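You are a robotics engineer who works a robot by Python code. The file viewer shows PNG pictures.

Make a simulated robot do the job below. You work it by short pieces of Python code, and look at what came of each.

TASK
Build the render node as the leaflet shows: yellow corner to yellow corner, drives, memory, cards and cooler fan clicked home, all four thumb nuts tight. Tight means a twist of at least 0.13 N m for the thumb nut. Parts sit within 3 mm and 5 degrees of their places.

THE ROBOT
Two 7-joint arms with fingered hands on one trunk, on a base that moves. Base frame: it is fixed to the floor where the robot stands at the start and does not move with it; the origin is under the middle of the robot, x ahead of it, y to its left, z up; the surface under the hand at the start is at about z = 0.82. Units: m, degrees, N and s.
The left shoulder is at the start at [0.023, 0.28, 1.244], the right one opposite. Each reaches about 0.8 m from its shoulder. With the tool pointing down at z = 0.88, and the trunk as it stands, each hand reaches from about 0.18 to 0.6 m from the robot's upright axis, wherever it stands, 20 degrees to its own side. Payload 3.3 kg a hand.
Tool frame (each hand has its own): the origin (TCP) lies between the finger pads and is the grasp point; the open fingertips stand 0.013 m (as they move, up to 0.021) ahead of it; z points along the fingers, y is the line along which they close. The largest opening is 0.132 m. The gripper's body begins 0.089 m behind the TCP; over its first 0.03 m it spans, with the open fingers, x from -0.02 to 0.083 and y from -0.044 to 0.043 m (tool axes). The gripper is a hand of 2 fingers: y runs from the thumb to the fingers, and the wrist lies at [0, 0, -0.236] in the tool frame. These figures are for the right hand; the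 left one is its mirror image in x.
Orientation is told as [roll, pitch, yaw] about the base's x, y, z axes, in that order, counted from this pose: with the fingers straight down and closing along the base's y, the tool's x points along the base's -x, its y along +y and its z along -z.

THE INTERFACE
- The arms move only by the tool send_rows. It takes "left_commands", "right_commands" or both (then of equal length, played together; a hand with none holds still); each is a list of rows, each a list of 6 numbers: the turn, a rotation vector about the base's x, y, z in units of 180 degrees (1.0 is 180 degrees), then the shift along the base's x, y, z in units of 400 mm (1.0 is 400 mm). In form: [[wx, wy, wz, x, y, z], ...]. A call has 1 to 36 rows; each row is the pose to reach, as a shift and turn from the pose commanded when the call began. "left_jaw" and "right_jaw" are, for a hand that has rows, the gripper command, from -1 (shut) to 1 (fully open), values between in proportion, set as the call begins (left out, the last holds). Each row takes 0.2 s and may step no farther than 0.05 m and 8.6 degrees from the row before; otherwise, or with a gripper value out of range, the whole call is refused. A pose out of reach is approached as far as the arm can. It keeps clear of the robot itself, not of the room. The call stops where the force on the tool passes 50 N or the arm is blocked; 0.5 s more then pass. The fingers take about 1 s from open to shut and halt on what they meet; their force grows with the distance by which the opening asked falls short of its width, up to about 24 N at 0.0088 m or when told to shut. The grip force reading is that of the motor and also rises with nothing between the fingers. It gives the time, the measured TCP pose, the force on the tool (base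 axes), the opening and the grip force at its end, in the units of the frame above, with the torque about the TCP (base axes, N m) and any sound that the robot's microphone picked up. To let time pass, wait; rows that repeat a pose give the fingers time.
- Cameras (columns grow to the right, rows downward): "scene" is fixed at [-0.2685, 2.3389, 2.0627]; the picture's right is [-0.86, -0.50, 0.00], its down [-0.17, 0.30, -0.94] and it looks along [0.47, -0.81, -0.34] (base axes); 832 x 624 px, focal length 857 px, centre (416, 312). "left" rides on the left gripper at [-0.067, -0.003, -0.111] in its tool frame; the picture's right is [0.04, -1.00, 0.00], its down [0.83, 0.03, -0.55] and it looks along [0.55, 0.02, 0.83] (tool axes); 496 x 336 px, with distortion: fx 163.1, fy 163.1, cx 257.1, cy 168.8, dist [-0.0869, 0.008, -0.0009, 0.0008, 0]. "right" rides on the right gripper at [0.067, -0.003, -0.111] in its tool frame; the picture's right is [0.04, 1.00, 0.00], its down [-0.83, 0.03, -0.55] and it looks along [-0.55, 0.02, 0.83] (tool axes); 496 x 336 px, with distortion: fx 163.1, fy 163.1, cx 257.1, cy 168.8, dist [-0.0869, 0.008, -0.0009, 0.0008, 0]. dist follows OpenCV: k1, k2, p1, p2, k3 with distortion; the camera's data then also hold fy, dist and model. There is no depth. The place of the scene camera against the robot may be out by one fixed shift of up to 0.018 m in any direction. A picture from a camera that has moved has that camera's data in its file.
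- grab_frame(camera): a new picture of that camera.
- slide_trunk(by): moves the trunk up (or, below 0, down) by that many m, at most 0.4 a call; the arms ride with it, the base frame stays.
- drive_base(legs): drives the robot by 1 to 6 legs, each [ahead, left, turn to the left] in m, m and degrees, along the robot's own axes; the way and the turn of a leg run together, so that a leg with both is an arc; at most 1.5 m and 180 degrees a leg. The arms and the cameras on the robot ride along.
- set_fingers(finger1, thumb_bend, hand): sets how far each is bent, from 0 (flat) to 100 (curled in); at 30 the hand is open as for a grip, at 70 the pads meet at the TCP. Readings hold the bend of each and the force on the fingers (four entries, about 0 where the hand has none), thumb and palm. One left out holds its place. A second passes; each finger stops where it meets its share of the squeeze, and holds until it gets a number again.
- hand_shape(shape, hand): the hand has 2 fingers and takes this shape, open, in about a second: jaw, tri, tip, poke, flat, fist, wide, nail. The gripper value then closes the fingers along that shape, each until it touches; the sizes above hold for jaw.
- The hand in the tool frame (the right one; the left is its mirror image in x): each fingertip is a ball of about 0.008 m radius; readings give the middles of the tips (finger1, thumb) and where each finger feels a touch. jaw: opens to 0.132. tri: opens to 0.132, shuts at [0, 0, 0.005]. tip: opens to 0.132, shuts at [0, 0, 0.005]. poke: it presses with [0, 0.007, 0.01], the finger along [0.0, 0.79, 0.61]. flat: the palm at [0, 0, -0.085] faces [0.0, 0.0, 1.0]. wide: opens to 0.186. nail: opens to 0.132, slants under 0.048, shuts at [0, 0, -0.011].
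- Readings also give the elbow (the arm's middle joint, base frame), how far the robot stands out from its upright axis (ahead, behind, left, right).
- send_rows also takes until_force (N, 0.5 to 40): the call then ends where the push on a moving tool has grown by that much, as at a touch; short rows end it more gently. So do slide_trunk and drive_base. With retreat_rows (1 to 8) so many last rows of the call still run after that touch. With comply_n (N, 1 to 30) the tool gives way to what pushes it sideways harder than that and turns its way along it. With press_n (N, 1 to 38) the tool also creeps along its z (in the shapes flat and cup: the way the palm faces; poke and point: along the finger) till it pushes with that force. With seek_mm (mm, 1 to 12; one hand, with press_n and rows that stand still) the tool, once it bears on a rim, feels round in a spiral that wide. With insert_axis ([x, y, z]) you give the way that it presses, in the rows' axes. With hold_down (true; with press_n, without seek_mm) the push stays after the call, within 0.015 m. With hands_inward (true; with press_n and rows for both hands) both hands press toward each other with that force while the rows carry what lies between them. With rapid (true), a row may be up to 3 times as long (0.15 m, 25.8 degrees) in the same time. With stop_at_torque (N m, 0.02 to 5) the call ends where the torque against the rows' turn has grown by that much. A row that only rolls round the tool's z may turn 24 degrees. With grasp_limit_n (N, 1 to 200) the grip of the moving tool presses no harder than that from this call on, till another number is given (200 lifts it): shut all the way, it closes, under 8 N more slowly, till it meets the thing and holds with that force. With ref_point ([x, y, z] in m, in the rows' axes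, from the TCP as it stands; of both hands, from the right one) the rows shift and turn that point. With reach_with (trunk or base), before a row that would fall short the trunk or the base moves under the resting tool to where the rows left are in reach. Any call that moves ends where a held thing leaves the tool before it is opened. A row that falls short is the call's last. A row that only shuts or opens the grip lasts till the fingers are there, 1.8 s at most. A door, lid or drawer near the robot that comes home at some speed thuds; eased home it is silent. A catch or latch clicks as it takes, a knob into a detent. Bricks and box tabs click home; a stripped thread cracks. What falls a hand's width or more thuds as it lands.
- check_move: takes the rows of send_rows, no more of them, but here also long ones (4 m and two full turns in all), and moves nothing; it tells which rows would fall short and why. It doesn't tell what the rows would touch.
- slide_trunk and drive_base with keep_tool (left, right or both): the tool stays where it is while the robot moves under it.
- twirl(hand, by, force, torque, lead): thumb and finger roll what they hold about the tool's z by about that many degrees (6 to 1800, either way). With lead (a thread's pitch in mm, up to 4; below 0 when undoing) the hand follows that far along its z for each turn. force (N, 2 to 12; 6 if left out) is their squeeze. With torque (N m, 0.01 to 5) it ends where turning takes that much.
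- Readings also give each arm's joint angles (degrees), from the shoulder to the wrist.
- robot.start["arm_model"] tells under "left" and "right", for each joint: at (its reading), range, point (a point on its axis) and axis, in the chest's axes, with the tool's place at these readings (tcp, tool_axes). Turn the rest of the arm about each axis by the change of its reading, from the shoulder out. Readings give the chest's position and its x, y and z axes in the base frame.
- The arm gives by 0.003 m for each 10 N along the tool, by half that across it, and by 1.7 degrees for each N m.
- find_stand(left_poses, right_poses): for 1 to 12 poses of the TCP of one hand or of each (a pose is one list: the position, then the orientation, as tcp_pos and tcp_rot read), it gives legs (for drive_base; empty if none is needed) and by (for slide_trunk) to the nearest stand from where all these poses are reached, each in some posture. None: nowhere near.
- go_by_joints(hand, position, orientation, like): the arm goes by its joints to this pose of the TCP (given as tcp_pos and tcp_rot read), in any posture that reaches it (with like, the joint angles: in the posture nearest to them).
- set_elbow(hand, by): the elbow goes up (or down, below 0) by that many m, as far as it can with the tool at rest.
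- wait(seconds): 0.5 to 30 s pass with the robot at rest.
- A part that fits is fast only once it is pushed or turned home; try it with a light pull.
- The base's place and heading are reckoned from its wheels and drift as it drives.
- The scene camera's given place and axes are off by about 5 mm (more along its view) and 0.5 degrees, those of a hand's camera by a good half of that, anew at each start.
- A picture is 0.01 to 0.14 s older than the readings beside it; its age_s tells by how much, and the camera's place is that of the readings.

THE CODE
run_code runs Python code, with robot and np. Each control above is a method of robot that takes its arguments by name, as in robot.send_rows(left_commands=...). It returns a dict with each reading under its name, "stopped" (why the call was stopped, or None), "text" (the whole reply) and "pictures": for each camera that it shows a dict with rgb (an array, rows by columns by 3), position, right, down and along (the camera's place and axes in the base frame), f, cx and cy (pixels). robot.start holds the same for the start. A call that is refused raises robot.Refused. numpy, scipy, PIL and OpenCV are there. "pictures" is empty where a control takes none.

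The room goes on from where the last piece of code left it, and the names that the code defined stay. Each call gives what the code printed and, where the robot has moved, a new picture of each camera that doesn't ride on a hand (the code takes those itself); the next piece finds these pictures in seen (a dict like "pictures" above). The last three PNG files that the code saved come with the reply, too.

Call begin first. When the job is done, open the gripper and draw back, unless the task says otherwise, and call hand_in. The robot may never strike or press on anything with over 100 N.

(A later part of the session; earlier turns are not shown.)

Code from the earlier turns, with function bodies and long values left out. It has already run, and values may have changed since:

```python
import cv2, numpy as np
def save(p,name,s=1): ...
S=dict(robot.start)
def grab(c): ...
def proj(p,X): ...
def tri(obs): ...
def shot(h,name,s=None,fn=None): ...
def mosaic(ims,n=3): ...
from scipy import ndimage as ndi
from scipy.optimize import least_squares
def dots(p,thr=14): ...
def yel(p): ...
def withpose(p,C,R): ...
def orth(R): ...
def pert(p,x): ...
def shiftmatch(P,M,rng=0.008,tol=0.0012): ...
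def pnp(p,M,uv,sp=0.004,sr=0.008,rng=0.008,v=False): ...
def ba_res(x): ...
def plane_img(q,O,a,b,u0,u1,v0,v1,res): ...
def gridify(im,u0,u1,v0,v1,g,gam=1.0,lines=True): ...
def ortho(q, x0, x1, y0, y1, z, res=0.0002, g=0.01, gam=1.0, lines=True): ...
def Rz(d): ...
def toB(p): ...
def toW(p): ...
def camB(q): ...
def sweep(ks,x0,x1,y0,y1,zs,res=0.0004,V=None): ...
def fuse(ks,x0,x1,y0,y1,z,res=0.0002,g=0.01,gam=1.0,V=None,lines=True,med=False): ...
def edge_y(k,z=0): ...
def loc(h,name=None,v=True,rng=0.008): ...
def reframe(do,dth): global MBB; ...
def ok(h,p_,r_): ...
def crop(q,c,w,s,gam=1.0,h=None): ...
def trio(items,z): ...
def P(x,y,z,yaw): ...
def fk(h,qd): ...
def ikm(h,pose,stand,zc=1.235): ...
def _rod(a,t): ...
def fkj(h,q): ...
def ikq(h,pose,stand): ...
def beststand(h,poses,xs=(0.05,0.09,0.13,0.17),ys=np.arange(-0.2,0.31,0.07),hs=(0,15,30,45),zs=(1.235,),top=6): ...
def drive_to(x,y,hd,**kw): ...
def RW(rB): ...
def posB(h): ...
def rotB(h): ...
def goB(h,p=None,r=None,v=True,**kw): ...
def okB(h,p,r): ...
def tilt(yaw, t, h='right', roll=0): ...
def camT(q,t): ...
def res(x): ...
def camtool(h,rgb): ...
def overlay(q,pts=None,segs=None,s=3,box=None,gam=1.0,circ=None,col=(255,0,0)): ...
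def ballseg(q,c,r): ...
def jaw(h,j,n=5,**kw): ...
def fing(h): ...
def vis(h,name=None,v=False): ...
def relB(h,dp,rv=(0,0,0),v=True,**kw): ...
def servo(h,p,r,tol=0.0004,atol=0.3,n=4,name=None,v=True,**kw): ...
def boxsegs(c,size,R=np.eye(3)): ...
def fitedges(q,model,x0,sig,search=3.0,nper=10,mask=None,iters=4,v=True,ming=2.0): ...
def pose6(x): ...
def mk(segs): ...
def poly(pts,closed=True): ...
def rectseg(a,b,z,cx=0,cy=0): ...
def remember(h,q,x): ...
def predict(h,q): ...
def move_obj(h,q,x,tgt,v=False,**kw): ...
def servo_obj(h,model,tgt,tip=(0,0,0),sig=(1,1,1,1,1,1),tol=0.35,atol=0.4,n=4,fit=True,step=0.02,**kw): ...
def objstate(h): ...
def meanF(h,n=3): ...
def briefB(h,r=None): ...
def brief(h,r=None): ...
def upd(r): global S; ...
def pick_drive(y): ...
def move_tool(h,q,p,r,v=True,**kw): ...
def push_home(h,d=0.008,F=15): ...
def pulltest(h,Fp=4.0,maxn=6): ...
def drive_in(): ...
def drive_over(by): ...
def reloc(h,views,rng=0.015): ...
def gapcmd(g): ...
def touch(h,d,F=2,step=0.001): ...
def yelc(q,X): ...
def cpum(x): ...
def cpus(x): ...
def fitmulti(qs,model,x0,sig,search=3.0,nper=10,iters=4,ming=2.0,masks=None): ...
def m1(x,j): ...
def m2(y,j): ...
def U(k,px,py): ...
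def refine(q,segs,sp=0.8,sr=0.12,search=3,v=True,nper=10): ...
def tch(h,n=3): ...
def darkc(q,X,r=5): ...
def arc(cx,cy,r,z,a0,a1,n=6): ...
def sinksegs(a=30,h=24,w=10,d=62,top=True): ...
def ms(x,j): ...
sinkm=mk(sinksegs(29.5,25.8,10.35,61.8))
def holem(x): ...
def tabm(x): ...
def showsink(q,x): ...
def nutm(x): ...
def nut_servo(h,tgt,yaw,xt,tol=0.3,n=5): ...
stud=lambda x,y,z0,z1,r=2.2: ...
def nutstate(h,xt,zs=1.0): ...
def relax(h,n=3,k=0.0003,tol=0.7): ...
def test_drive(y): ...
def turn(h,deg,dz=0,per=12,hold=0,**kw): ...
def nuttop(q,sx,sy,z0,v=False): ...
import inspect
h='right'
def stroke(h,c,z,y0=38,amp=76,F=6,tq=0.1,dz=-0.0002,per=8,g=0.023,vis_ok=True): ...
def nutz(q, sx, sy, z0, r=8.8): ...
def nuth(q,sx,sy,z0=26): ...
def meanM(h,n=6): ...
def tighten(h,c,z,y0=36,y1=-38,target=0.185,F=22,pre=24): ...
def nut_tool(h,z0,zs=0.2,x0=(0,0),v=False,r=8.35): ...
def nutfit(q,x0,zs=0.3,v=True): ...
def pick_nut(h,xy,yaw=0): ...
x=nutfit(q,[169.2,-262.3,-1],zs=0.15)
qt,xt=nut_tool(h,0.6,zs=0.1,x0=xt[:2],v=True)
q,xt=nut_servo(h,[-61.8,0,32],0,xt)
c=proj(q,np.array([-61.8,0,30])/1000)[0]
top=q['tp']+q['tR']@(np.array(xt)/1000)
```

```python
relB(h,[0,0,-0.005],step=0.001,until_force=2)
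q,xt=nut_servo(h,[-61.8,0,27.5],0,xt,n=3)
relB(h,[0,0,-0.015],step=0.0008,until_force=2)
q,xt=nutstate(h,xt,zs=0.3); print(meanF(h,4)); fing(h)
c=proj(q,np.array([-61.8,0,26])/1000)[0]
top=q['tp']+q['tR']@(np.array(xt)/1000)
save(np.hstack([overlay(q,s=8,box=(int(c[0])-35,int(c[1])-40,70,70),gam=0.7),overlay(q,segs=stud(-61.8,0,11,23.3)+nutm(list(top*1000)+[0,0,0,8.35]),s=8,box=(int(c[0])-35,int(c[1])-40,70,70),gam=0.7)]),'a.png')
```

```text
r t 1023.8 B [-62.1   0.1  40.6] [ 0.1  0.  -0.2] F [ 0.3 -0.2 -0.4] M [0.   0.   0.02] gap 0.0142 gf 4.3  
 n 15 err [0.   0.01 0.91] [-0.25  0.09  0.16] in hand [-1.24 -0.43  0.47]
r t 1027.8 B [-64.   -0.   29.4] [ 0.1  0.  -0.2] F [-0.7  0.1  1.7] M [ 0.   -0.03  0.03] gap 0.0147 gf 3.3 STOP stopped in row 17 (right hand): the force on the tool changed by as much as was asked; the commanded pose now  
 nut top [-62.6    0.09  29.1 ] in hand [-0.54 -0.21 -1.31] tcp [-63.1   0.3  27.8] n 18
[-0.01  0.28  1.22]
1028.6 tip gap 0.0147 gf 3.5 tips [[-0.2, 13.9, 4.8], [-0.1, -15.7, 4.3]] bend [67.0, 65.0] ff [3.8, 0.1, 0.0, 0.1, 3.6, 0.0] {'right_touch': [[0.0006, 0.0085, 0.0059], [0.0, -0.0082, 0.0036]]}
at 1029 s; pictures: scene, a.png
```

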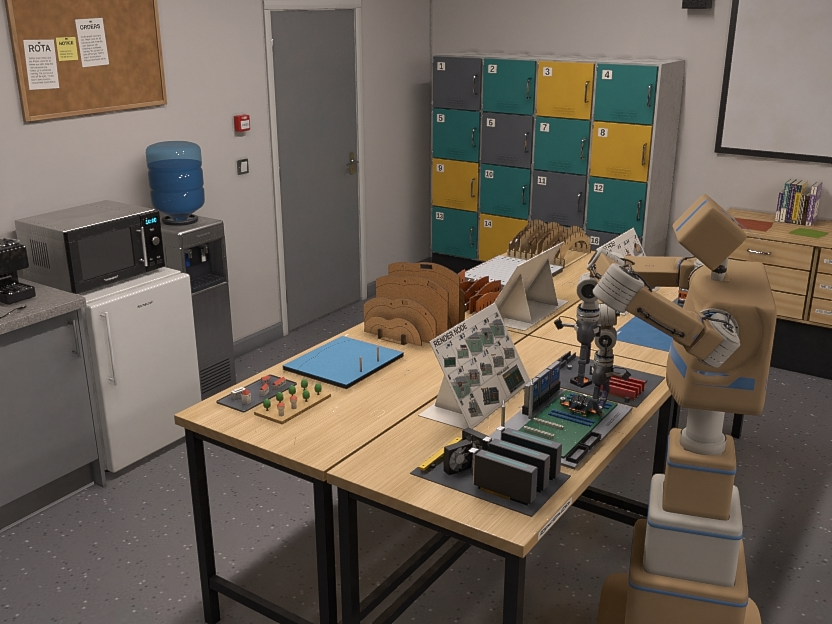

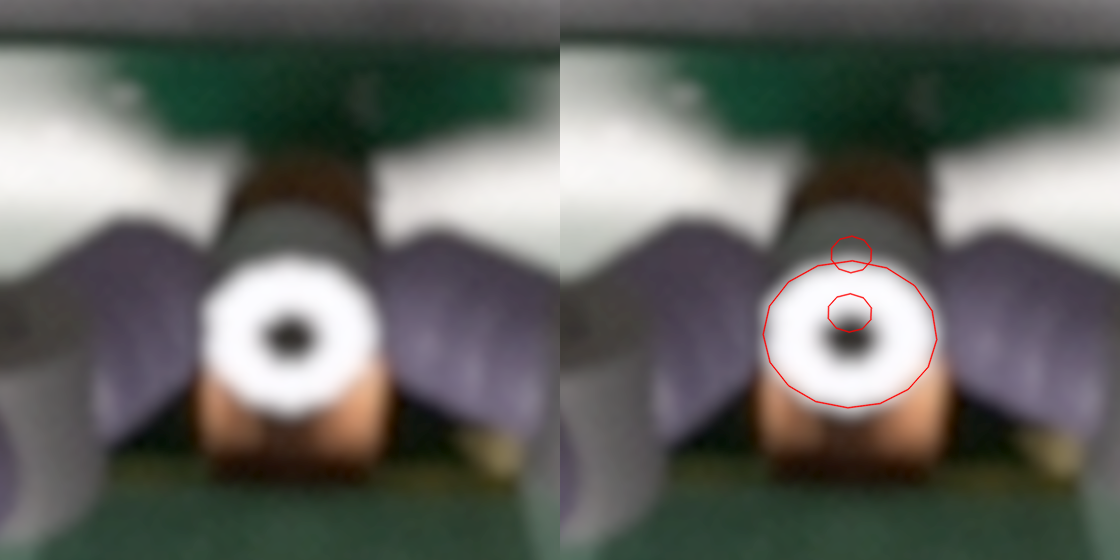

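```python
relB(h,[0.0008,0,0],v=False,hold=1)
turn(h,-38,dz=-0.0003,per=6,hold=1,stop_at_torque=0.1); briefB(h); fing(h)
for i in range(6):
    r=stroke('right',(-61.8,0.0),28.8,F=7,tq=0.1,dz=-0.0004)
    if r['stopped'] or r.get('heard'): break
jaw(h,gapcmd(0.023),n=3)
q=vis(h); print(nuth(q,-61.8,0,27)); save(q,'a.png',2)
```

```text
r t 1030.9 B [-62.9   0.   27.1] [ -0.3   0.1 -38.3] F [-0.8  0.6  2.9] M [0.01 0.02 0.04] gap 0.0153 gf 3.7  
1030.9 tip gap 0.0153 gf 3.7 tips [[-0.2, 13.9, 4.8], [-0.1, -15.7, 4.3]] bend [67.0, 65.0] ff [4.4, 0.0, 0.0, 0.1, 4.1, 0.1] {'right_touch': [[-0.0003, 0.0084, 0.0056], [0.0001, -0.0079, 0.0043]]}
t 1038.3 start [-61.4   0.1  29.3] n 11 gap 0.0151 0.0147 yaw -37.9 Mz 0.05 0.0 F [-0.8, -1.3, 1.1] touch [[-0.5, 8.5, 4.8], [1.9, -8.4, 3.4]] 
t 1046.4 start [-61.4  -0.3  28.4] n 10 gap 0.0143 0.0144 yaw -38.1 Mz 0.01 0.02 F [-1.3, 0.2, 0.2] touch [[1.4, 8.2, 5.4], [-1.0, -8.2, 3.6]] 
t 1054.7 start [-61.2  -0.4  29.3] n 11 gap 0.0141 0.014 yaw -38.0 Mz 0.04 0.03 F [-0.1, 0.4, 0.1] touch [[-0.9, 7.3, 4.9], [0.9, -8.0, 4.7]] 
t 1062.6 start [-62.1   0.1  29.1] n 12 gap 0.0145 0.0137 yaw -38.1 Mz -0.01 0.01 F [-0.4, 0.3, 0.4] touch [[1.0, 7.8, 5.3], [-0.7, -8.0, 4.2]] 
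t 1069.9 start [-61.3   0.5  28.9] n 11 gap 0.0142 0.0132 yaw -38.2 Mz 0.04 -0.01 F [0.1, -3.3, 0.7] touch [[-1.1, 8.0, 4.9], [0.8, -8.8, 4.7]] 
t 1077.7 start [-61.3  -0.9  28.8] n 11 gap 0.0147 0.0145 yaw -37.8 Mz -0.01 0.02 F [-1.8, -0.9, -0.1] touch [[0.9, 7.5, 3.7], [-1.0, -7.7, 3.1]] 
[-61.91  -0.18  26.56   8.12]
at 1079 s; pictures: scene, a.png
```

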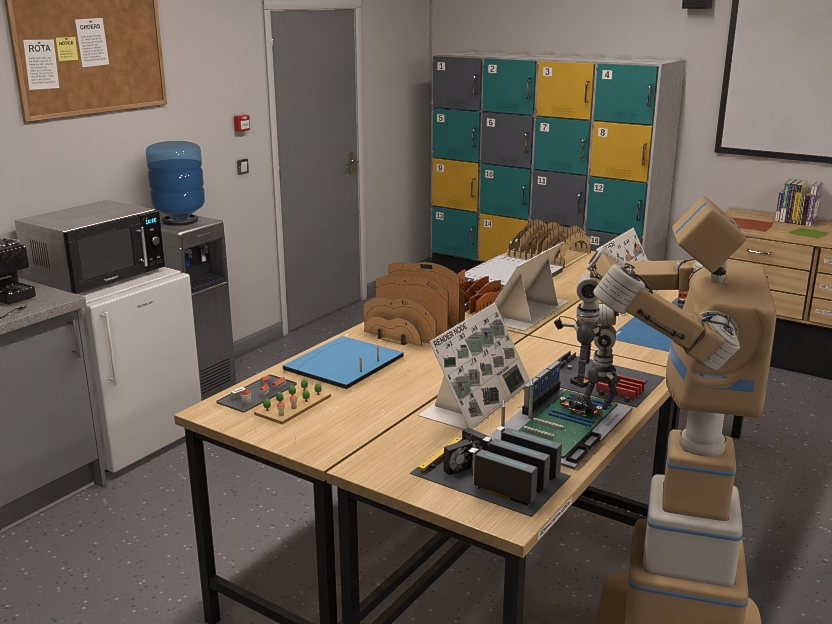

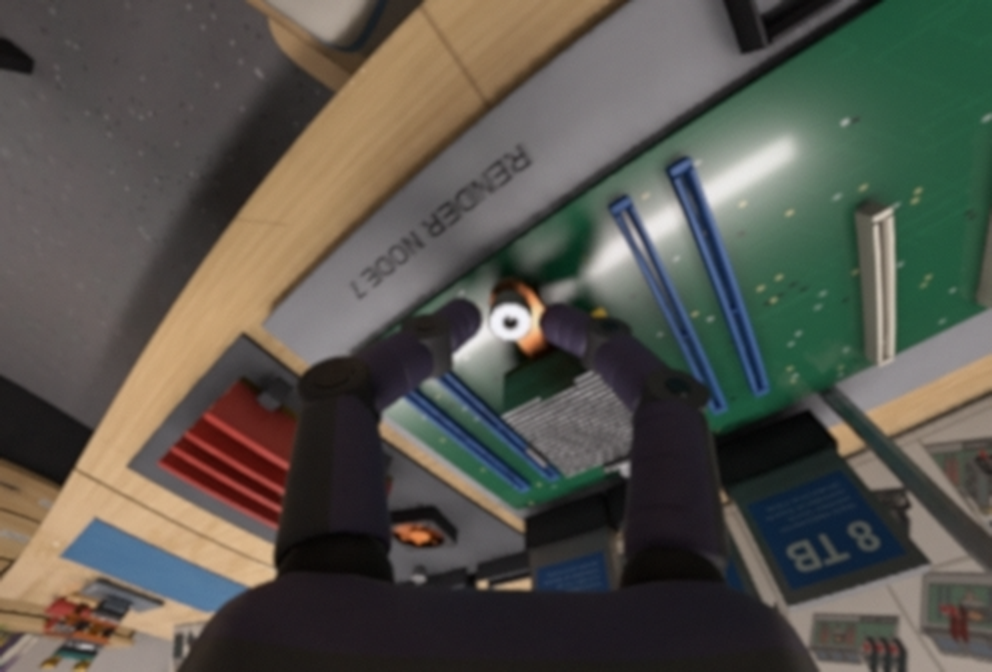

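```python
for i in range(17):
    r=stroke('right',(-61.8,0.0),max(26.8,28.3-0.15*i),F=11,tq=0.09)
    if r['stopped'] or r.get('heard'): break
jaw(h,gapcmd(0.023),n=3)
q=vis(h); print(nuth(q,-61.8,0,25)); save(q,'a.png',2)
```

```text
t 1085.8 start [-61.3  -0.   28.7] n 11 gap 0.0109 0.0109 yaw -38.1 Mz 0.04 0.03 F [0.0, -0.6, 0.1] touch [[-1.4, 8.7, 4.7], [1.7, -7.7, 5.2]] 
t 1092.5 start [-61.5   0.2  28. ] n 11 gap 0.0118 0.012 yaw -38.2 Mz 0.0 0.01 F [-2.9, -2.4, 0.2] touch [[1.2, 7.7, 5.0], [0.2, -7.8, 4.8]] 
t 1100.2 start [-62.1  -0.6  28.3] n 11 gap 0.0133 0.0132 yaw -38.2 Mz 0.02 0.0 F [1.2, 2.9, -0.3] touch [[-0.2, 9.1, 5.4], [-0.3, -8.4, 3.9]] 
t 1108.3 start [-61.6  -0.   27.9] n 11 gap 0.0127 0.0127 yaw -38.0 Mz 0.05 0.03 F [-3.7, -1.3, 1.0] touch [[-1.5, 8.5, 5.3], [1.5, -8.3, 4.7]] 
t 1116.1 start [-62.    0.1  27.8] n 12 gap 0.0143 0.0133 yaw -38.1 Mz 0.02 0.02 F [-1.1, -1.6, 0.3] touch [[1.8, 7.5, 5.3], [-1.2, -8.8, 4.4]] 
t 1122.8 start [-62.   -0.2  27.4] n 11 gap 0.0126 0.0124 yaw -38.3 Mz -0.02 0.0 F [-1.4, 0.0, -0.7] touch [[0.4, 7.9, 5.6], [1.2, -7.9, 3.5]] 
t 1130.8 start [-62.    0.1  27. ] n 12 gap 0.0118 0.0118 yaw -38.0 Mz 0.04 0.04 F [-0.7, -0.2, -1.3] touch [[-1.3, 8.9, 4.9], [1.3, -8.2, 4.6]] 
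t 1137.7 start [-61.4   0.3  27.2] n 12 gap 0.0137 0.0137 yaw -38.1 Mz -0.02 0.02 F [0.8, 1.2, -0.1] touch [[0.0, 7.6, 4.7], [-0.1, -8.0, 4.2]] 
t 1145.8 start [-62.1   0.6  27. ] n 12 gap 0.0152 0.0144 yaw -38.3 Mz 0.03 0.04 F [-0.8, 0.4, 1.0] touch [[-0.6, 7.9, 5.2], [0.7, -9.9, 3.7]] 
t 1153.6 start [-61.9   0.4  26.6] n 11 gap 0.012 0.0114 yaw -38.3 Mz 0.01 0.06 F [1.6, -2.5, -0.5] touch [[0.0, 8.3, 5.4], [0.1, -8.4, 5.4]] 
t 1160.6 start [-61.5  -0.2  26.9] n 10 gap 0.0147 0.0147 yaw -38.2 Mz 0.03 0.08 F [0.9, -1.9, -0.1] touch [[-0.4, 8.1, 4.9], [1.4, -8.7, 3.4]] 
t 1169.1 start [-62.    0.3  27.4] n 13 gap 0.0134 0.0135 yaw -38.0 Mz -0.03 0.12 F [-0.1, -0.4, 1.4] touch [[-0.9, 8.8, 5.2], [1.1, -8.0, 4.2]] stopped in row 12 (right hand): the torque grew by the amount asked; the commanded pose is now the measured one
[-61.94  -0.24  24.43   8.08]
at 1171 s; pictures: scene, a.png
```

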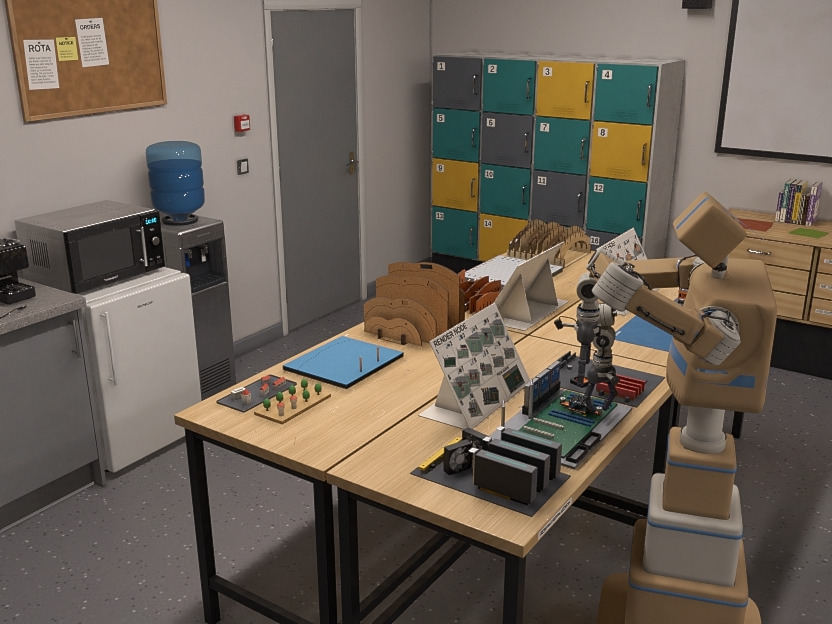

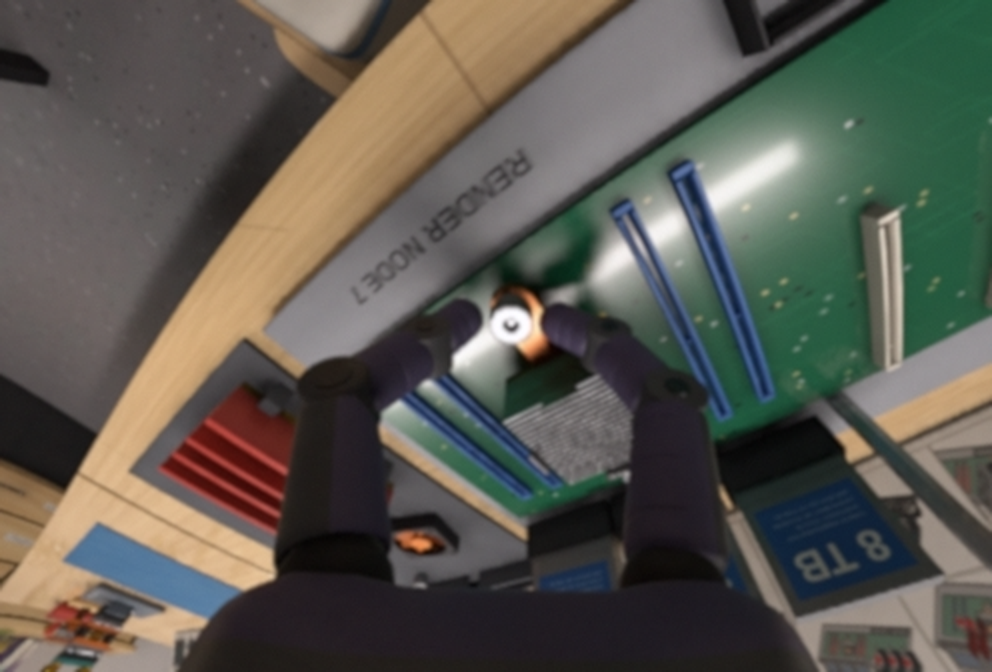

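```python
mz=tighten('right',(-61.8,0.0),26.8,pre=16)
print(mz)
```

```text
free [ 0.004 -0.003 -0.001] tcp [-62.5  -0.1  26.6] 12
1181.9 20.3 Mz 0.048 F [ 0.8 -1.9 -2.5] gap 0.0128 22.0 
1185.0 12.6 Mz 0.111 F [-1.7  1.9  0.2] gap 0.0127 22.2 
1187.3 7.4 Mz 0.094 F [-1.8  2.2 -0.5] gap 0.0126 21.6 
1190.1 -0.3 Mz 0.118 F [-2.6  1.8 -0.1] gap 0.0126 21.2 
1192.4 -5.3 Mz 0.109 F [-1.2  0.4  0.2] gap 0.0127 21.7 
1194.8 -10.6 Mz 0.126 F [-0.8 -0.3 -0.4] gap 0.0127 22.9 
1197.3 -15.4 Mz 0.119 F [0.1 0.7 0.2] gap 0.0127 22.2 
1199.7 -20.6 Mz 0.124 F [-0.8  0.8 -0.3] gap 0.0127 22.0 
1202.0 -25.6 Mz 0.119 F [-0.9 -0.2 -0.4] gap 0.0127 22.0 
1204.5 -30.6 Mz 0.118 F [-2.1  1.7  0.2] gap 0.0127 22.5 
1207.7 -35.5 Mz 0.124 F [-1.3 -0.1  0.2] gap 0.0127 22.4 
0.12433333333333334
at 1208 s; pictures: scene
```

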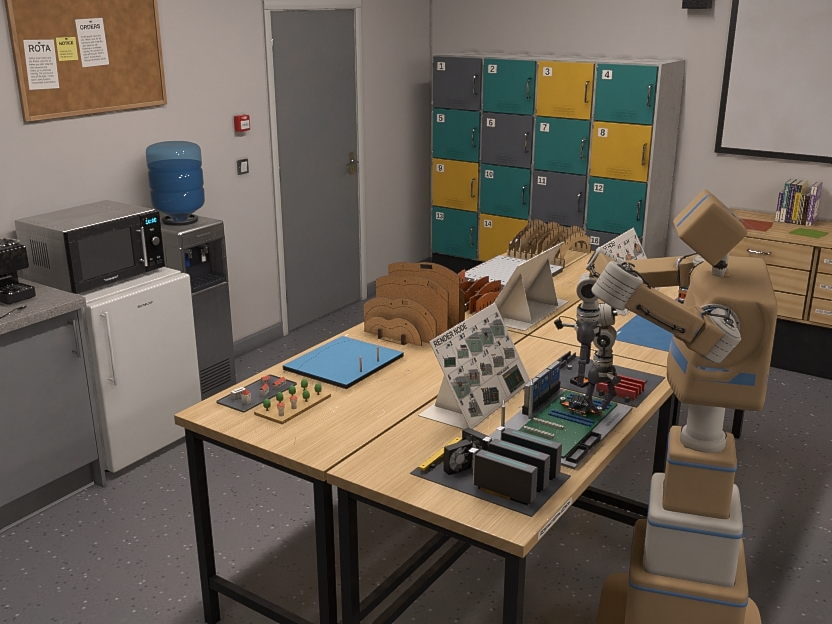

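```python
mz=tighten('right',(-61.8,0.0),26.8,pre=24)
print(mz)
if mz<0.173:
    mz=tighten('right',(-61.8,0.0),26.8,pre=24); print(mz)
```

```text
free [-0.006  0.002  0.001] tcp [-61.5   0.3  26.8] 12
1219.2 12.3 Mz 0.129 F [-0.3  0.1  0.5] gap 0.0146 21.4 
1221.5 7.3 Mz 0.144 F [-0.2  0.4 -0.2] gap 0.0146 21.9 
1224.0 2.3 Mz 0.144 F [-0.1 -0.5  0.2] gap 0.0145 22.0 
1226.3 -2.8 Mz 0.157 F [ 0.3 -2.6 -0.2] gap 0.0145 21.9 
1228.6 -7.8 Mz 0.157 F [ 0.9 -2.4 -0.2] gap 0.0145 22.2 
1231.1 -12.8 Mz 0.166 F [ 1.2 -2.5 -0.3] gap 0.0145 21.9 
1233.6 -17.5 Mz 0.147 F [ 0.6 -2.3 -0.3] gap 0.0143 22.3 
1236.0 -22.7 Mz 0.142 F [ 1.1 -2.8 -0.1] gap 0.0143 22.2 
1238.4 -27.6 Mz 0.157 F [ 1.  -2.6 -0.1] gap 0.0143 22.5 
1240.7 -32.7 Mz 0.177 F [ 1.3 -2.9 -0.2] gap 0.0143 21.9 
1243.4 -37.6 Mz 0.172 F [ 0.1 -0.8  0.1] gap 0.0144 22.4 
0.17233333333333334
free [ 0.002  0.005 -0.002] tcp [-61.9   0.5  26.8] 13
1254.7 12.0 Mz 0.117 F [-0.8  0.2 -0.2] gap 0.0124 22.2 
1257.0 6.8 Mz 0.134 F [-2.3 -1.4  0.4] gap 0.0124 21.6 
1259.3 2.5 Mz 0.17 F [-2.   1.3  0. ] gap 0.0124 22.1 
1261.6 -2.9 Mz 0.184 F [-1.3  0.1  0.2] gap 0.0124 22.2 
1263.9 -7.8 Mz 0.192 F [-1.1 -0.3  0.1] gap 0.0124 22.0 
  confirm 0.188
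0.188
at 1267 s; pictures: scene
```

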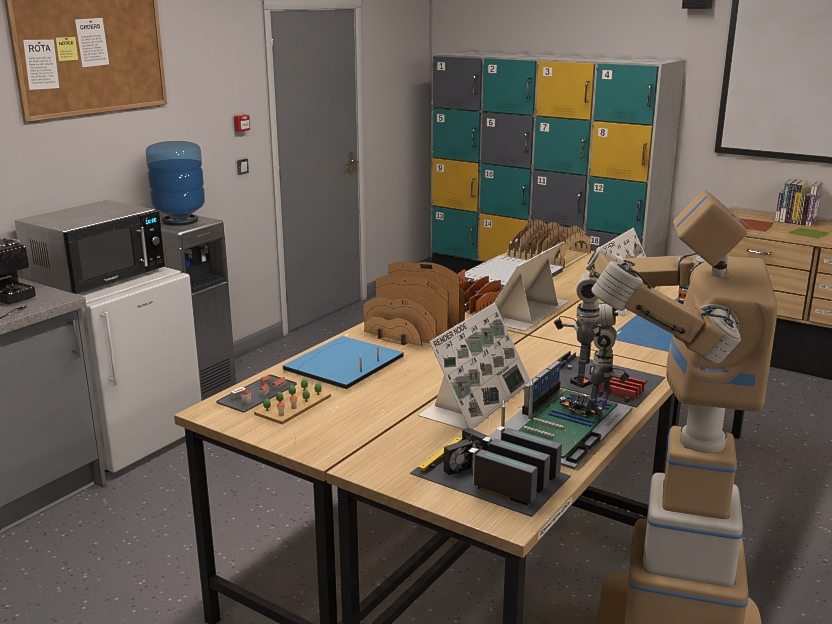

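```python
jaw(h,gapcmd(0.025),n=3)
relB(h,[0,0,0.05],step=0.008,until_force=4)
goB(h,np.array([-61.8,0,85])/1000,[0,0,0],step=0.02)
goB(h,np.array([60,0,85])/1000,[0,0,0],step=0.02)
goB(h,np.array([61.8,0,50])/1000,[0,0,0],step=0.01,until_force=3)
q=servo(h,np.array([61.8,0.3,45])/1000,[0,0,0],tol=0.0006,atol=0.6,n=3)
relB(h,[0,0,-0.017],step=0.003,until_force=2.5)
mz=tighten('right',(61.8,0.3),26.8,y0=30,pre=12,target=0.18)
```

```text
r t 1270.8 B [-60.1  -1.3  74.8] [ 0.3  0.  -8.2] F [-0.1  0.6 -0.1] M [-0.02  0.04 -0.02] gap 0.0256 gf 0.0  
r t 1271.7 B [-62.    1.5  87.6] [ 0.1 -0.1  0.1] F [ 0.8 -0.3 -0.7] M [-0.02  0.04  0.01] gap 0.0256 gf 0.1  
r t 1273.6 B [59.9 -1.7 82.1] [ 0.1  0.1 -0. ] F [ 0.1  0.  -0.6] M [-0.04  0.03 -0.01] gap 0.0256 gf 0.0  
r t 1275.5 B [62.   0.7 51.3] [ 0.1 -0.1 -0.1] F [-0.1  0.5 -0.2] M [ 0.01  0.03 -0.01] gap 0.0256 gf 0.2  
 servo n 23 err [ 1.08 -0.67 -5.99] [-0.12  0.11  0.  ] read-vis [ 1.3 -0.3  0.3]
 servo n 24 err [ 0.16  0.26 -0.58] [ 0.44 -0.15  0.07] read-vis [-0.5  0.6  1.1]
r t 1278.0 B [63.  0. 29.] [-0.3  0.2 -0.1] F [ 0.3  0.3 -0.6] M [-0.02  0.04  0.  ] gap 0.0256 gf 0.1  
free [-0.003 -0.001 -0.009] tcp [61.4 -0.1 27.7] 23
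1287.2 18.2 Mz 0.057 F [-4.  -1.8 -0.1] gap 0.0138 21.6 
1289.8 10.2 Mz 0.027 F [-1.9 -0.3  0.2] gap 0.0136 21.8 
1292.4 2.4 Mz 0.122 F [ 0.6 -2.1  0.1] gap 0.0135 21.5 
1294.9 -2.7 Mz 0.152 F [ 0.3 -3.   0. ] gap 0.0135 21.7 
1297.2 -7.7 Mz 0.187 F [ 1.5 -2.2  0.3] gap 0.0135 22.1 
  confirm 0.168
1302.5 -12.5 Mz 0.254 F [ 0.3 -3.2  0.7] gap 0.0137 21.7 
  confirm 0.258
at 1306 s; pictures: scene
```

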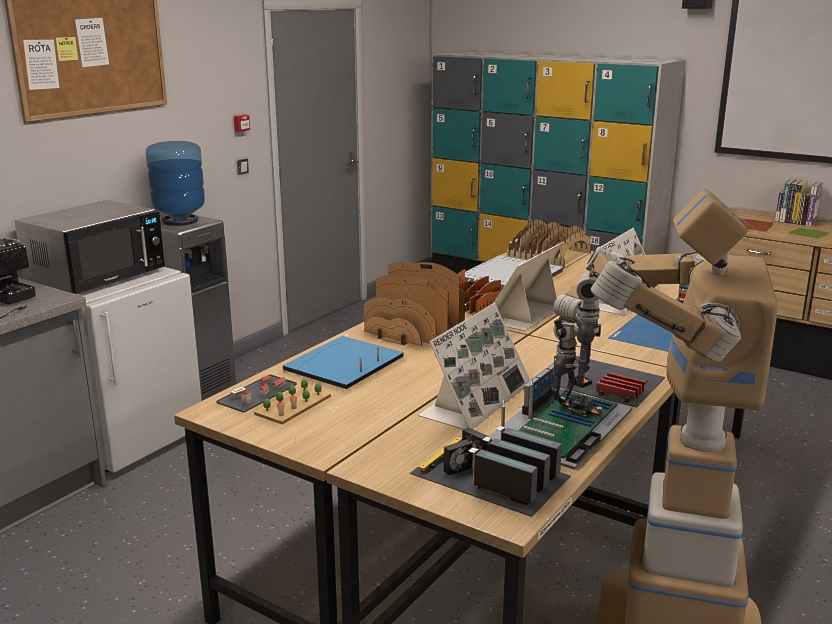

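```python
jaw(h,gapcmd(0.026),n=3)
relB(h,[0,0,0.03],step=0.006,until_force=4)
relB(h,[-0.01,0,0.03],step=0.01,until_force=4)
goB(h,np.array([40,0,85])/1000,[0,0,0],step=0.02)
upd(robot.hand_shape(shape='jaw',hand='right'))
jaw(h,gapcmd(0.08),n=3,grasp_limit_n=200)
qs1=vis(h,'sinktop1')
goB(h,np.array([0,-35,85])/1000,[0,0,-90],step=0.02)
qs2=vis(h,'sinktop2')
print(qs1['n'],qs2['n'])
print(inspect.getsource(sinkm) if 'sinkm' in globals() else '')
c1=proj(qs1,[0,0,0.036])[0]; c2=proj(qs2,[0,0,0.036])[0]
save(np.hstack([crop(qs1,c1,130,6,0.7),crop(qs2,c2,130,6,0.7)]),'a.png')
```

```text
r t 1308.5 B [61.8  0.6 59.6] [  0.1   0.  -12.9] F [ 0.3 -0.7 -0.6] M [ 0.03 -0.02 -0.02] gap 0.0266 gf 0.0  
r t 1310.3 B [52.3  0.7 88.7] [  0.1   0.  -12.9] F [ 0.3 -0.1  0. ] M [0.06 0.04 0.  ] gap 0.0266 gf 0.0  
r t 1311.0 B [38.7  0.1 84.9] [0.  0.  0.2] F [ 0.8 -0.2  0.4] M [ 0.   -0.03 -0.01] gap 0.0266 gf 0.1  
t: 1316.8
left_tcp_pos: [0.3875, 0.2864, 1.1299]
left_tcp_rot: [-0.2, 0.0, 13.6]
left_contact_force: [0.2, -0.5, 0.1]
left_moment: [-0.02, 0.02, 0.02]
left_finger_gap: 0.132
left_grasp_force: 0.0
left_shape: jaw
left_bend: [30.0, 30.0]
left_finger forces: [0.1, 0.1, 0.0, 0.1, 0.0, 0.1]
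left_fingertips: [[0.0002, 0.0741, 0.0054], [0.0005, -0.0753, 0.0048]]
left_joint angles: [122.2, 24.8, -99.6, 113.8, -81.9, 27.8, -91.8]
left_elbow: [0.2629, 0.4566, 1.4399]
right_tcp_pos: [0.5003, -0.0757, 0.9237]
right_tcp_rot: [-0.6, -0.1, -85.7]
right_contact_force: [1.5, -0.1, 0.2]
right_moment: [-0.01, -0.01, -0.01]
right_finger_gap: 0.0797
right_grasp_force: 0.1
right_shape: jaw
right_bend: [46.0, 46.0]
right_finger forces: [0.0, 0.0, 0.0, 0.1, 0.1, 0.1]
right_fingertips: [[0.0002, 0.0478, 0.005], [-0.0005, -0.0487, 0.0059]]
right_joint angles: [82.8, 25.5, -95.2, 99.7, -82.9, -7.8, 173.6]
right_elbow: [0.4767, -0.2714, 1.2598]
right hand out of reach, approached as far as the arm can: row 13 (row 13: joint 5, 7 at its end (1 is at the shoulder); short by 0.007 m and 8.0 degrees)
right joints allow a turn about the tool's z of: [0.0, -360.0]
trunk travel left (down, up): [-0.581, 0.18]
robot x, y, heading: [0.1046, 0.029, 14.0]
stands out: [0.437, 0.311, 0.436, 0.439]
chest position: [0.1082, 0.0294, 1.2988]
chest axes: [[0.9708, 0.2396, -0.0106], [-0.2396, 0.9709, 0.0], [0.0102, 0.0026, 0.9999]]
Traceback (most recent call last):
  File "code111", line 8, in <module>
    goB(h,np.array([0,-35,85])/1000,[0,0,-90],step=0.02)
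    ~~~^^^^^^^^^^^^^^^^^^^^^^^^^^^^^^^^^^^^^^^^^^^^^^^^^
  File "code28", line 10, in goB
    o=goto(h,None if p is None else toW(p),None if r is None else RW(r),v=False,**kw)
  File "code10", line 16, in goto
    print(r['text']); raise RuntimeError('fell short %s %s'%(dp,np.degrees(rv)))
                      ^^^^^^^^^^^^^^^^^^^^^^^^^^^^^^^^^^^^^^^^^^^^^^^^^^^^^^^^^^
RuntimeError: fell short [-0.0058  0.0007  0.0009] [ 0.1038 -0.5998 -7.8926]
at 1317 s; pictures: scene
```

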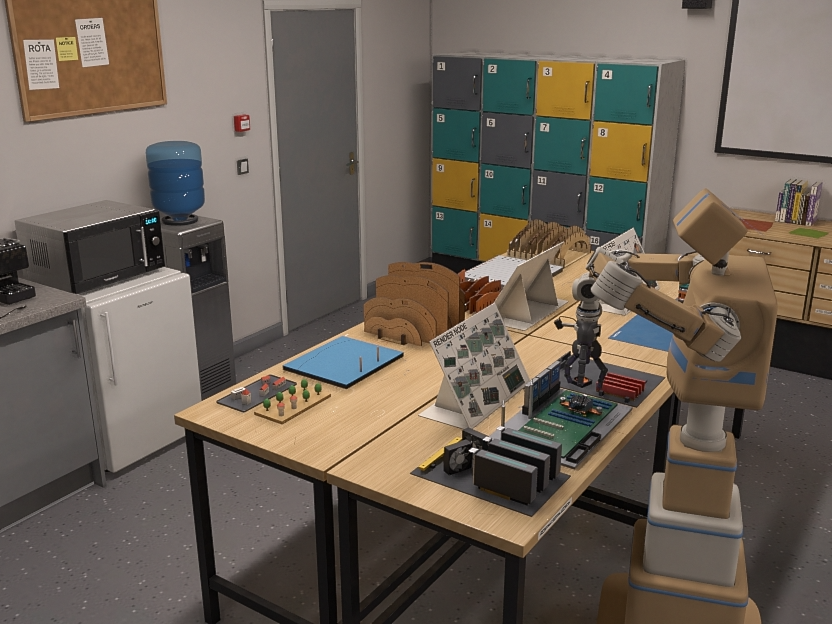

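```python
qs2=vis(h,'sinktop2')
print(qs1['n'],qs2['n'])
goB(h,np.array([0,0,70])/1000,[0,0,0],step=0.02)
qs3=vis(h,'sinktop3')
ims=[]
for q in [qs1,qs2,qs3]:
    c=proj(q,[0,0,0.036])[0]; ims.append(crop(q,c,130,5,0.7))
save(np.hstack(ims),'a.png')
```

```text
31 9
r t 1319.3 B [-0.4  1.  70.2] [0.1 0.4 0.2] F [ 0.5  0.4 -0.4] M [ 0.   -0.01  0.02] gap 0.0797 gf 0.0  
at 1319 s; pictures: scene, a.png
```

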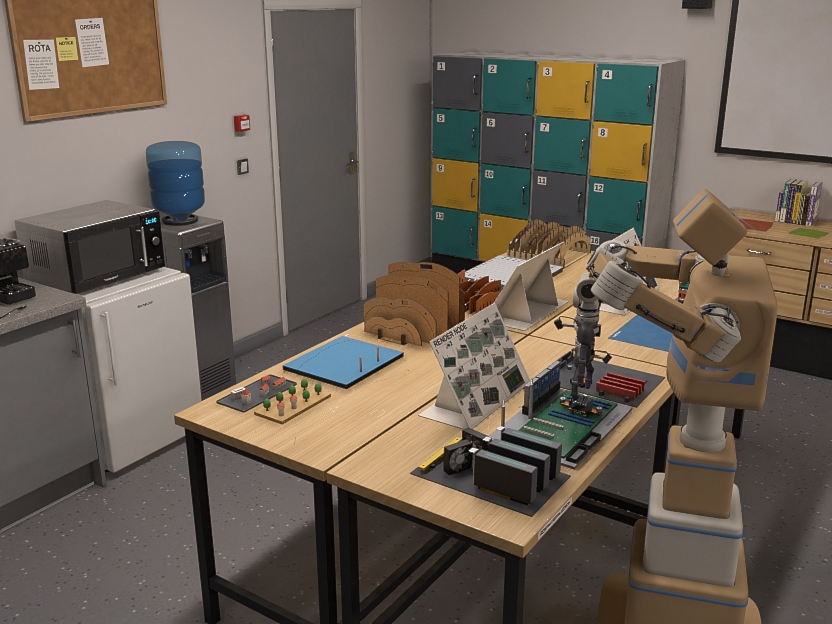

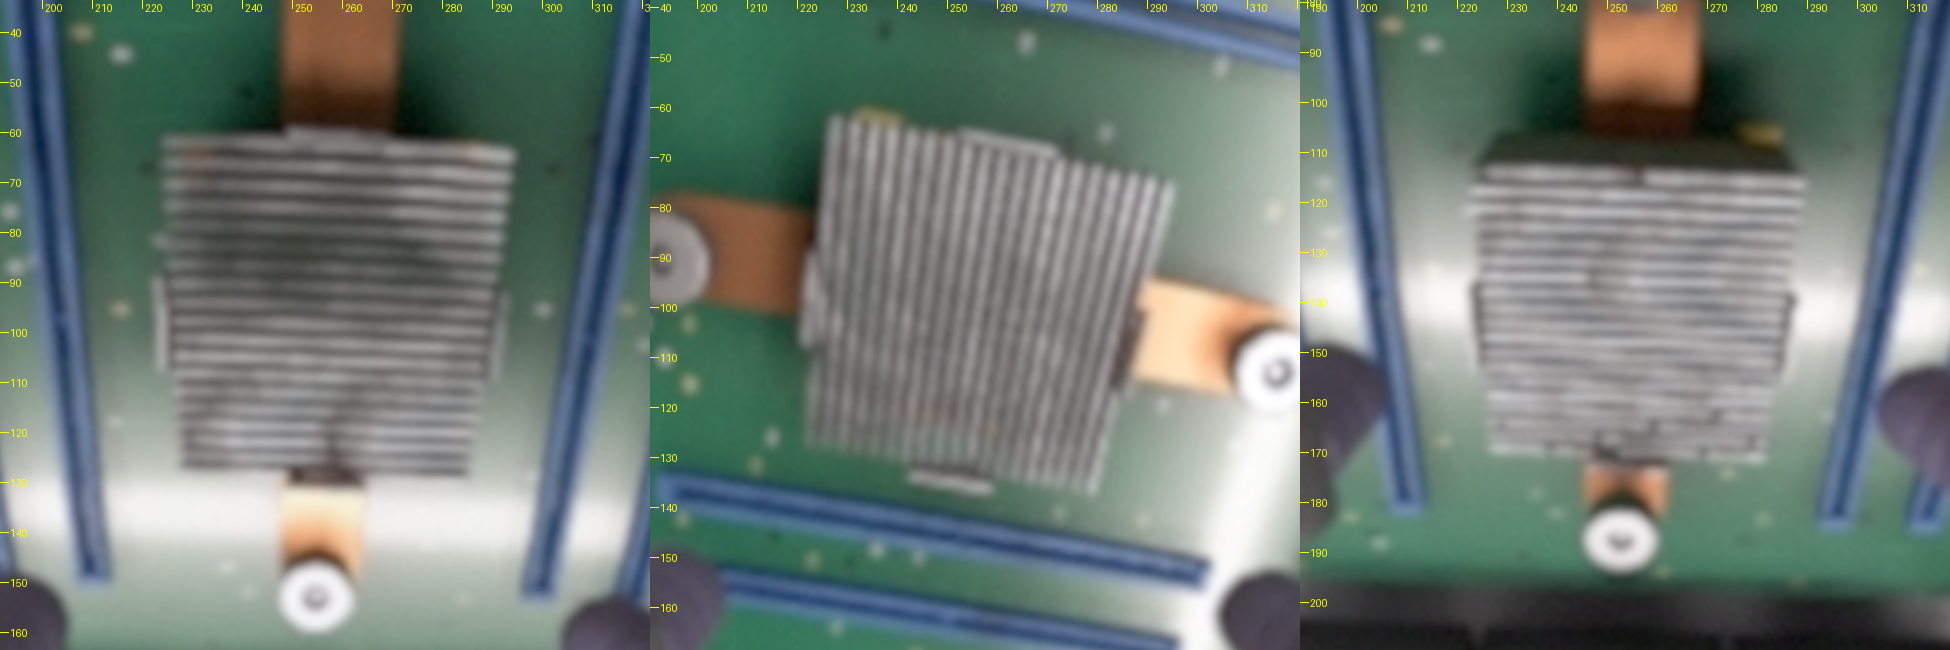

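```python
x=fitmulti([qs1,qs2,qs3],lambda x,j:mk([s for s in [((-x[4],-x[5],0),(-x[4],-11,0)),((-x[4],11,0),(-x[4],x[5],0)),((x[4],-x[5],0),(x[4],-11,0)),((x[4],11,0),(x[4],x[5],0)),((-x[4],-x[5],0),(-11,-x[5],0)),((11,-x[5],0),(x[4],-x[5],0)),((-x[4],x[5],0),(-11,x[5],0)),((11,x[5],0),(x[4],x[5],0))]])([x[0],x[1],x[2],0,0,x[3]]),[0,0,36.5,0,29.5,29.5],[1,1,2,1,1,1],search=2,nper=5)
ims=[]
for q in [qs1,qs2,qs3]:
    c=proj(q,[0,0,0.036])[0]
    sg=mk(rectseg(x[4],x[5],0)+rectseg(9,0.8,4,0,30.8)+rectseg(9,0.8,4,0,-30.8)+rectseg(0.8,9,4,30.8,0)+rectseg(0.8,9,4,-30.8,0))([x[0],x[1],x[2],0,0,x[3]])
    ims.append(overlay(q,segs=sg,s=6,box=(int(c[0])-50,int(c[1])-50,100,100),gam=0.7))
save(np.hstack(ims),'a.png')
SINKX=x
goB(h,np.array([0,0,110])/1000,[0,0,0],step=0.02)
goB(h,np.array([94,-221,110])/1000,[0,0,-16],step=0.03)
goB(h,np.array([94,-221,45])/1000,[0,0,-16],step=0.02)
qf1=vis(h,'fan1')
goB(h,np.array([140,-234,45])/1000,[0,0,-16],step=0.02)
qf2=vis(h,'fan2')
goB(h,np.array([94,-221,60])/1000,[0,0,-16],step=0.02)
goB(h,np.array([70,-250,60])/1000,[0,0,74],step=0.02)
qf3=vis(h,'fan3')
print(qf1['n'],qf2['n'],qf3['n'])
save(np.hstack([crop(q,proj(q,[0.094,-0.221,-0.005])[0],110,6,0.55) for q in [qf1,qf2,qf3]]),'b.png')
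```

```text
fit n [31, 33, 37] rms px 0.34 x [-0.47  0.84 37.32 -0.08 29.61 28.68] sd [0.08 0.06 0.24 0.1  0.08 0.07]
r t 1320.1 B [  2.3   0.9 109.3] [ 0.  -0.3  0.2] F [-0.5  0.4  0.3] M [0.02 0.   0.03] gap 0.0797 gf 0.1  
r t 1322.9 B [  90.6 -221.1  110.7] [  0.2  -0.  -16. ] F [ 0.2 -0.9  0.1] M [ 0.04  0.   -0.01] gap 0.0797 gf 0.0  
r t 1324.2 B [  94.  -221.    45.5] [  0.1   0.2 -16.4] F [0.7 0.8 0.1] M [0.01 0.03 0.01] gap 0.0797 gf 0.1  
r t 1325.3 B [ 140.9 -232.1   44.4] [ -0.1   0.  -15.7] F [ 0.1  0.3 -0.4] M [ 0.   -0.03 -0.01] gap 0.0797 gf 0.1  
r t 1326.2 B [  95.2 -220.    59.9] [ -0.1  -0.4 -15.9] F [ 0.3  0.6 -0.1] M [-0.02  0.01  0.03] gap 0.0797 gf 0.0  
r t 1329.1 B [  68.5 -253.4   59.2] [ 0.3  0.3 74. ] F [ 1.  -0.  -0.4] M [-0.01  0.02 -0.03] gap 0.0797 gf 0.0  
2 0 0
at 1329 s; pictures: scene, a.png, b.png
```

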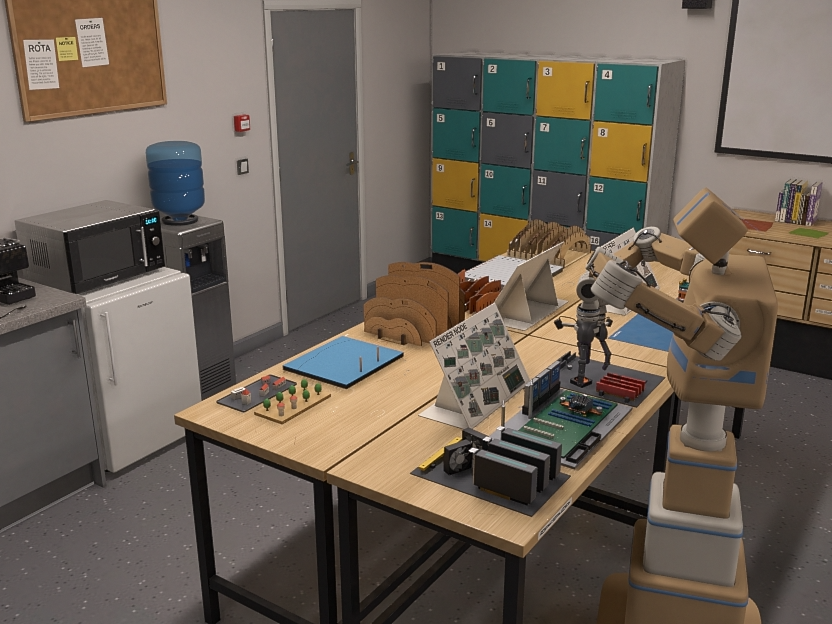

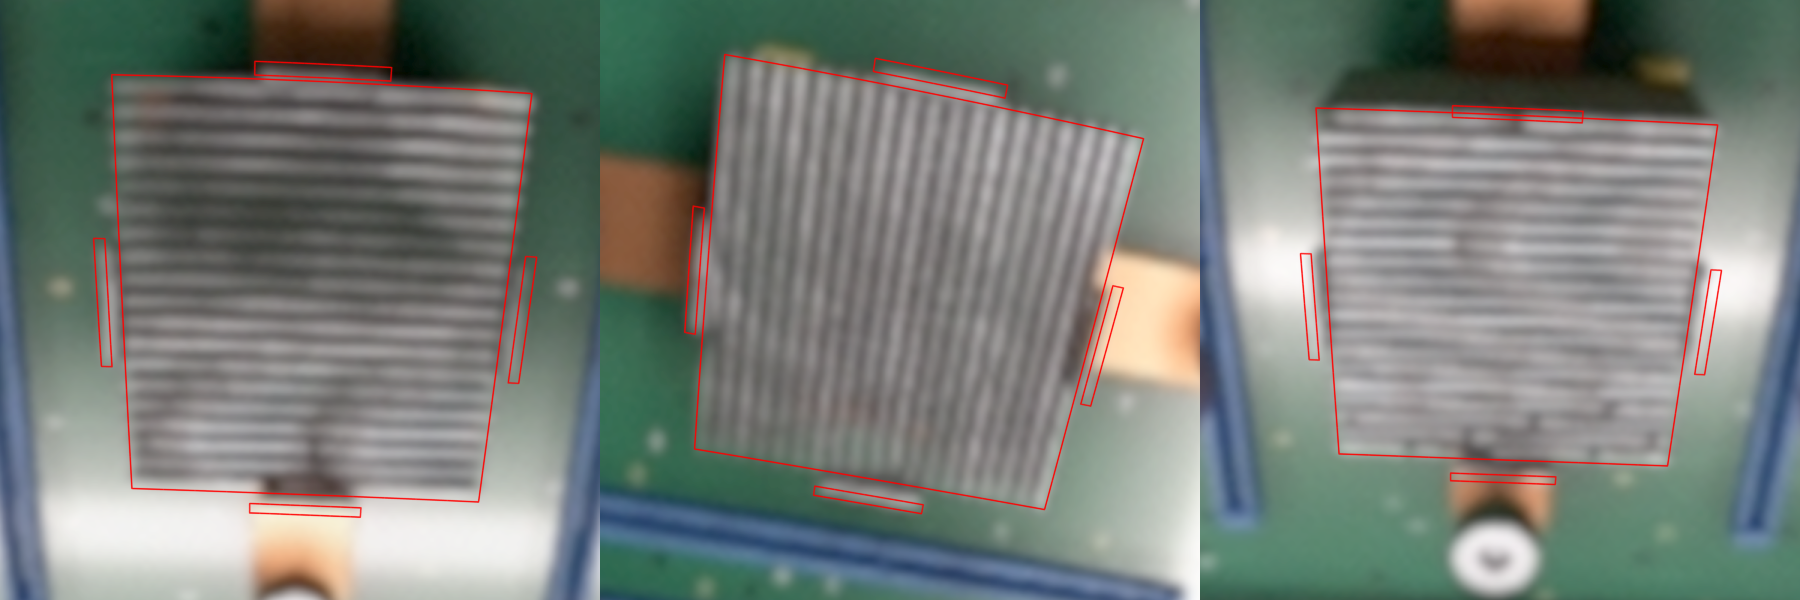

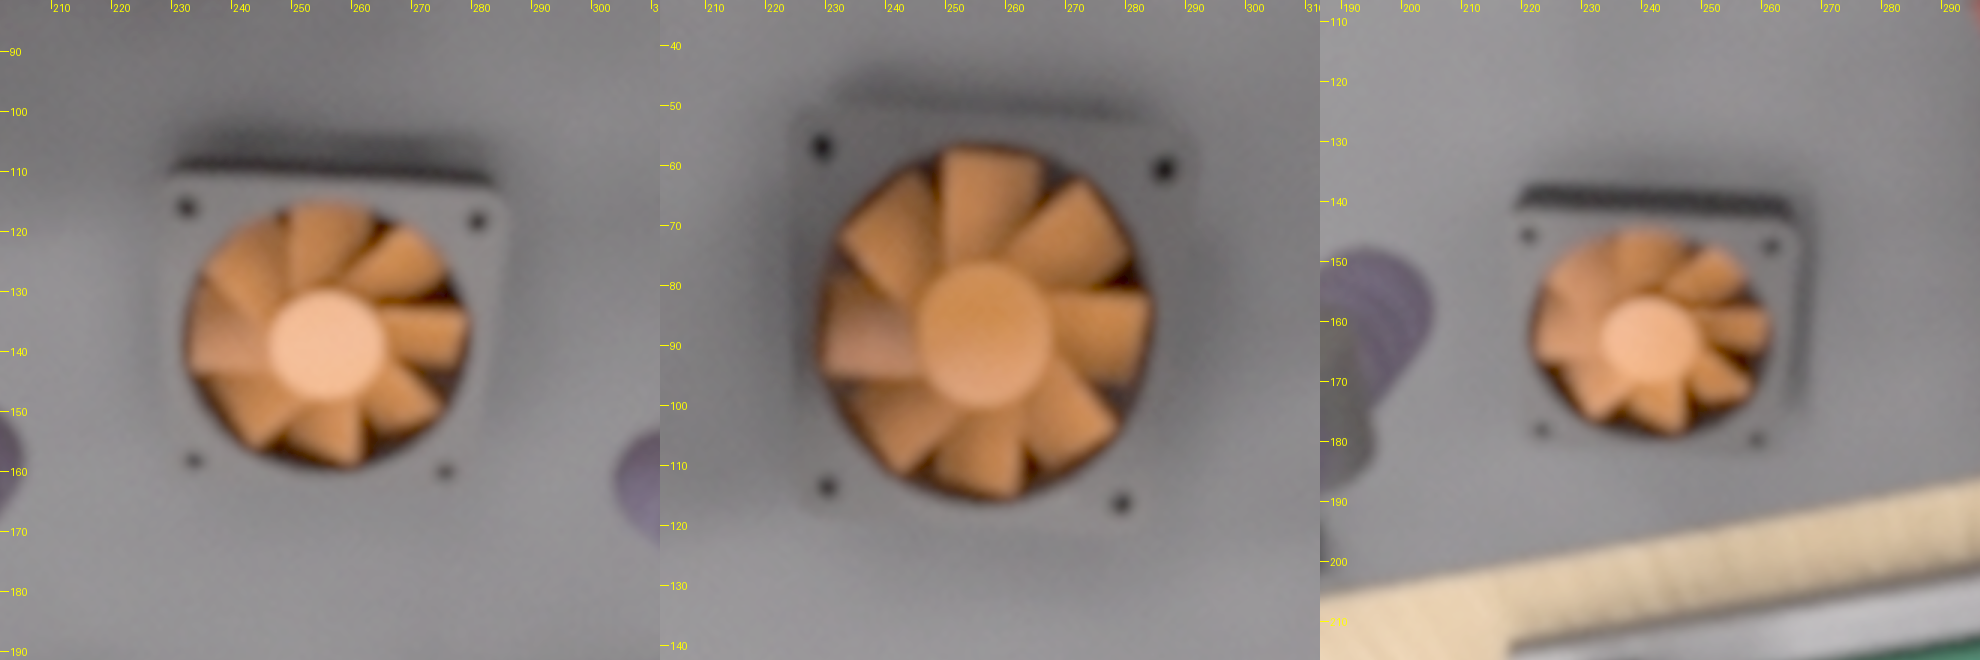

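```python
def darkspot(q,uv,r=3,bright=False):
    g=ndi.gaussian_filter(q['rgb'].astype(float).mean(2),0.7); 
    if bright: g=-g
    u,v=np.round(uv).astype(int)
    w=g[v-r:v+r+1,u-r:u+r+1]; j,i=np.unravel_index(w.argmin(),w.shape); u+=i-r; v+=j-r
    w=g[v-2:v+3,u-2:u+3]; d=np.clip(w.min()+0.6*(np.median(g[v-4:v+5,u-4:u+5])-w.min())-w,0,None)
    yy,xx=np.mgrid[-2:3,-2:3]; return np.array([u+(d*xx).sum()/d.sum(),v+(d*yy).sum()/d.sum()])
H1=[darkspot(qf1,p) for p in [(232.5,116),(281,118),(275.5,160),(233.5,158)]]
H2=[darkspot(qf2,p) for p in [(229.5,57),(286.5,60.5),(279,116),(230,113.5)]]
H3=[darkspot(qf3,p) for p in [(221,145.5),(261.5,147.5),(259,179.5),(223.5,178)]]
def fanpts(x,a=23.3):
    c,R=pose6(x); return np.array([c+R@np.array([sx*a,sy*a,0])/1000 for sx,sy in [(-1,-1),(-1,1),(1,1),(1,-1)]])
def r_(z):
    Pp=fanpts([z[0],z[1],z[2],0,0,z[3]],z[4])
    return np.r_[(proj(qf1,Pp)-H1).ravel(),(proj(qf2,Pp)-H2).ravel(),(proj(qf3,Pp[[3,0,1,2]])-H3).ravel()]
s=least_squares(r_,[94,-221,-2,-16,23.3]); print(s.x,np.round(s.fun,1))
FANX=s.x
ims=[]
for q in [qf1,qf2,qf3]:
    c=proj(q,[0.094,-0.221,-0.003])[0]
    sg=mk(rectseg(28.3,28.3,0)+rectseg(28.3,28.3,-15-s.x[2]))([s.x[0],s.x[1],s.x[2],0,0,s.x[3]])
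    ims.append(overlay(q,segs=sg,s=6,box=(int(c[0])-50,int(c[1])-50,100,100),gam=0.6))
save(np.hstack(ims),'a.png')
```

```text
[  93.8674 -222.1051    1.0399  -16.9417   22.7372] [-0.5 -0.2 -0.3 -0.2 -0.2 -0.1 -0.4 -0.1  0.3 -0.2  0.1 -0.1  0.2 -0.   0.4 -0.2 -0.3  0.1 -0.5  0.2 -0.5  0.1 -0.2  0.1]
at 1329 s; pictures: a.png
```

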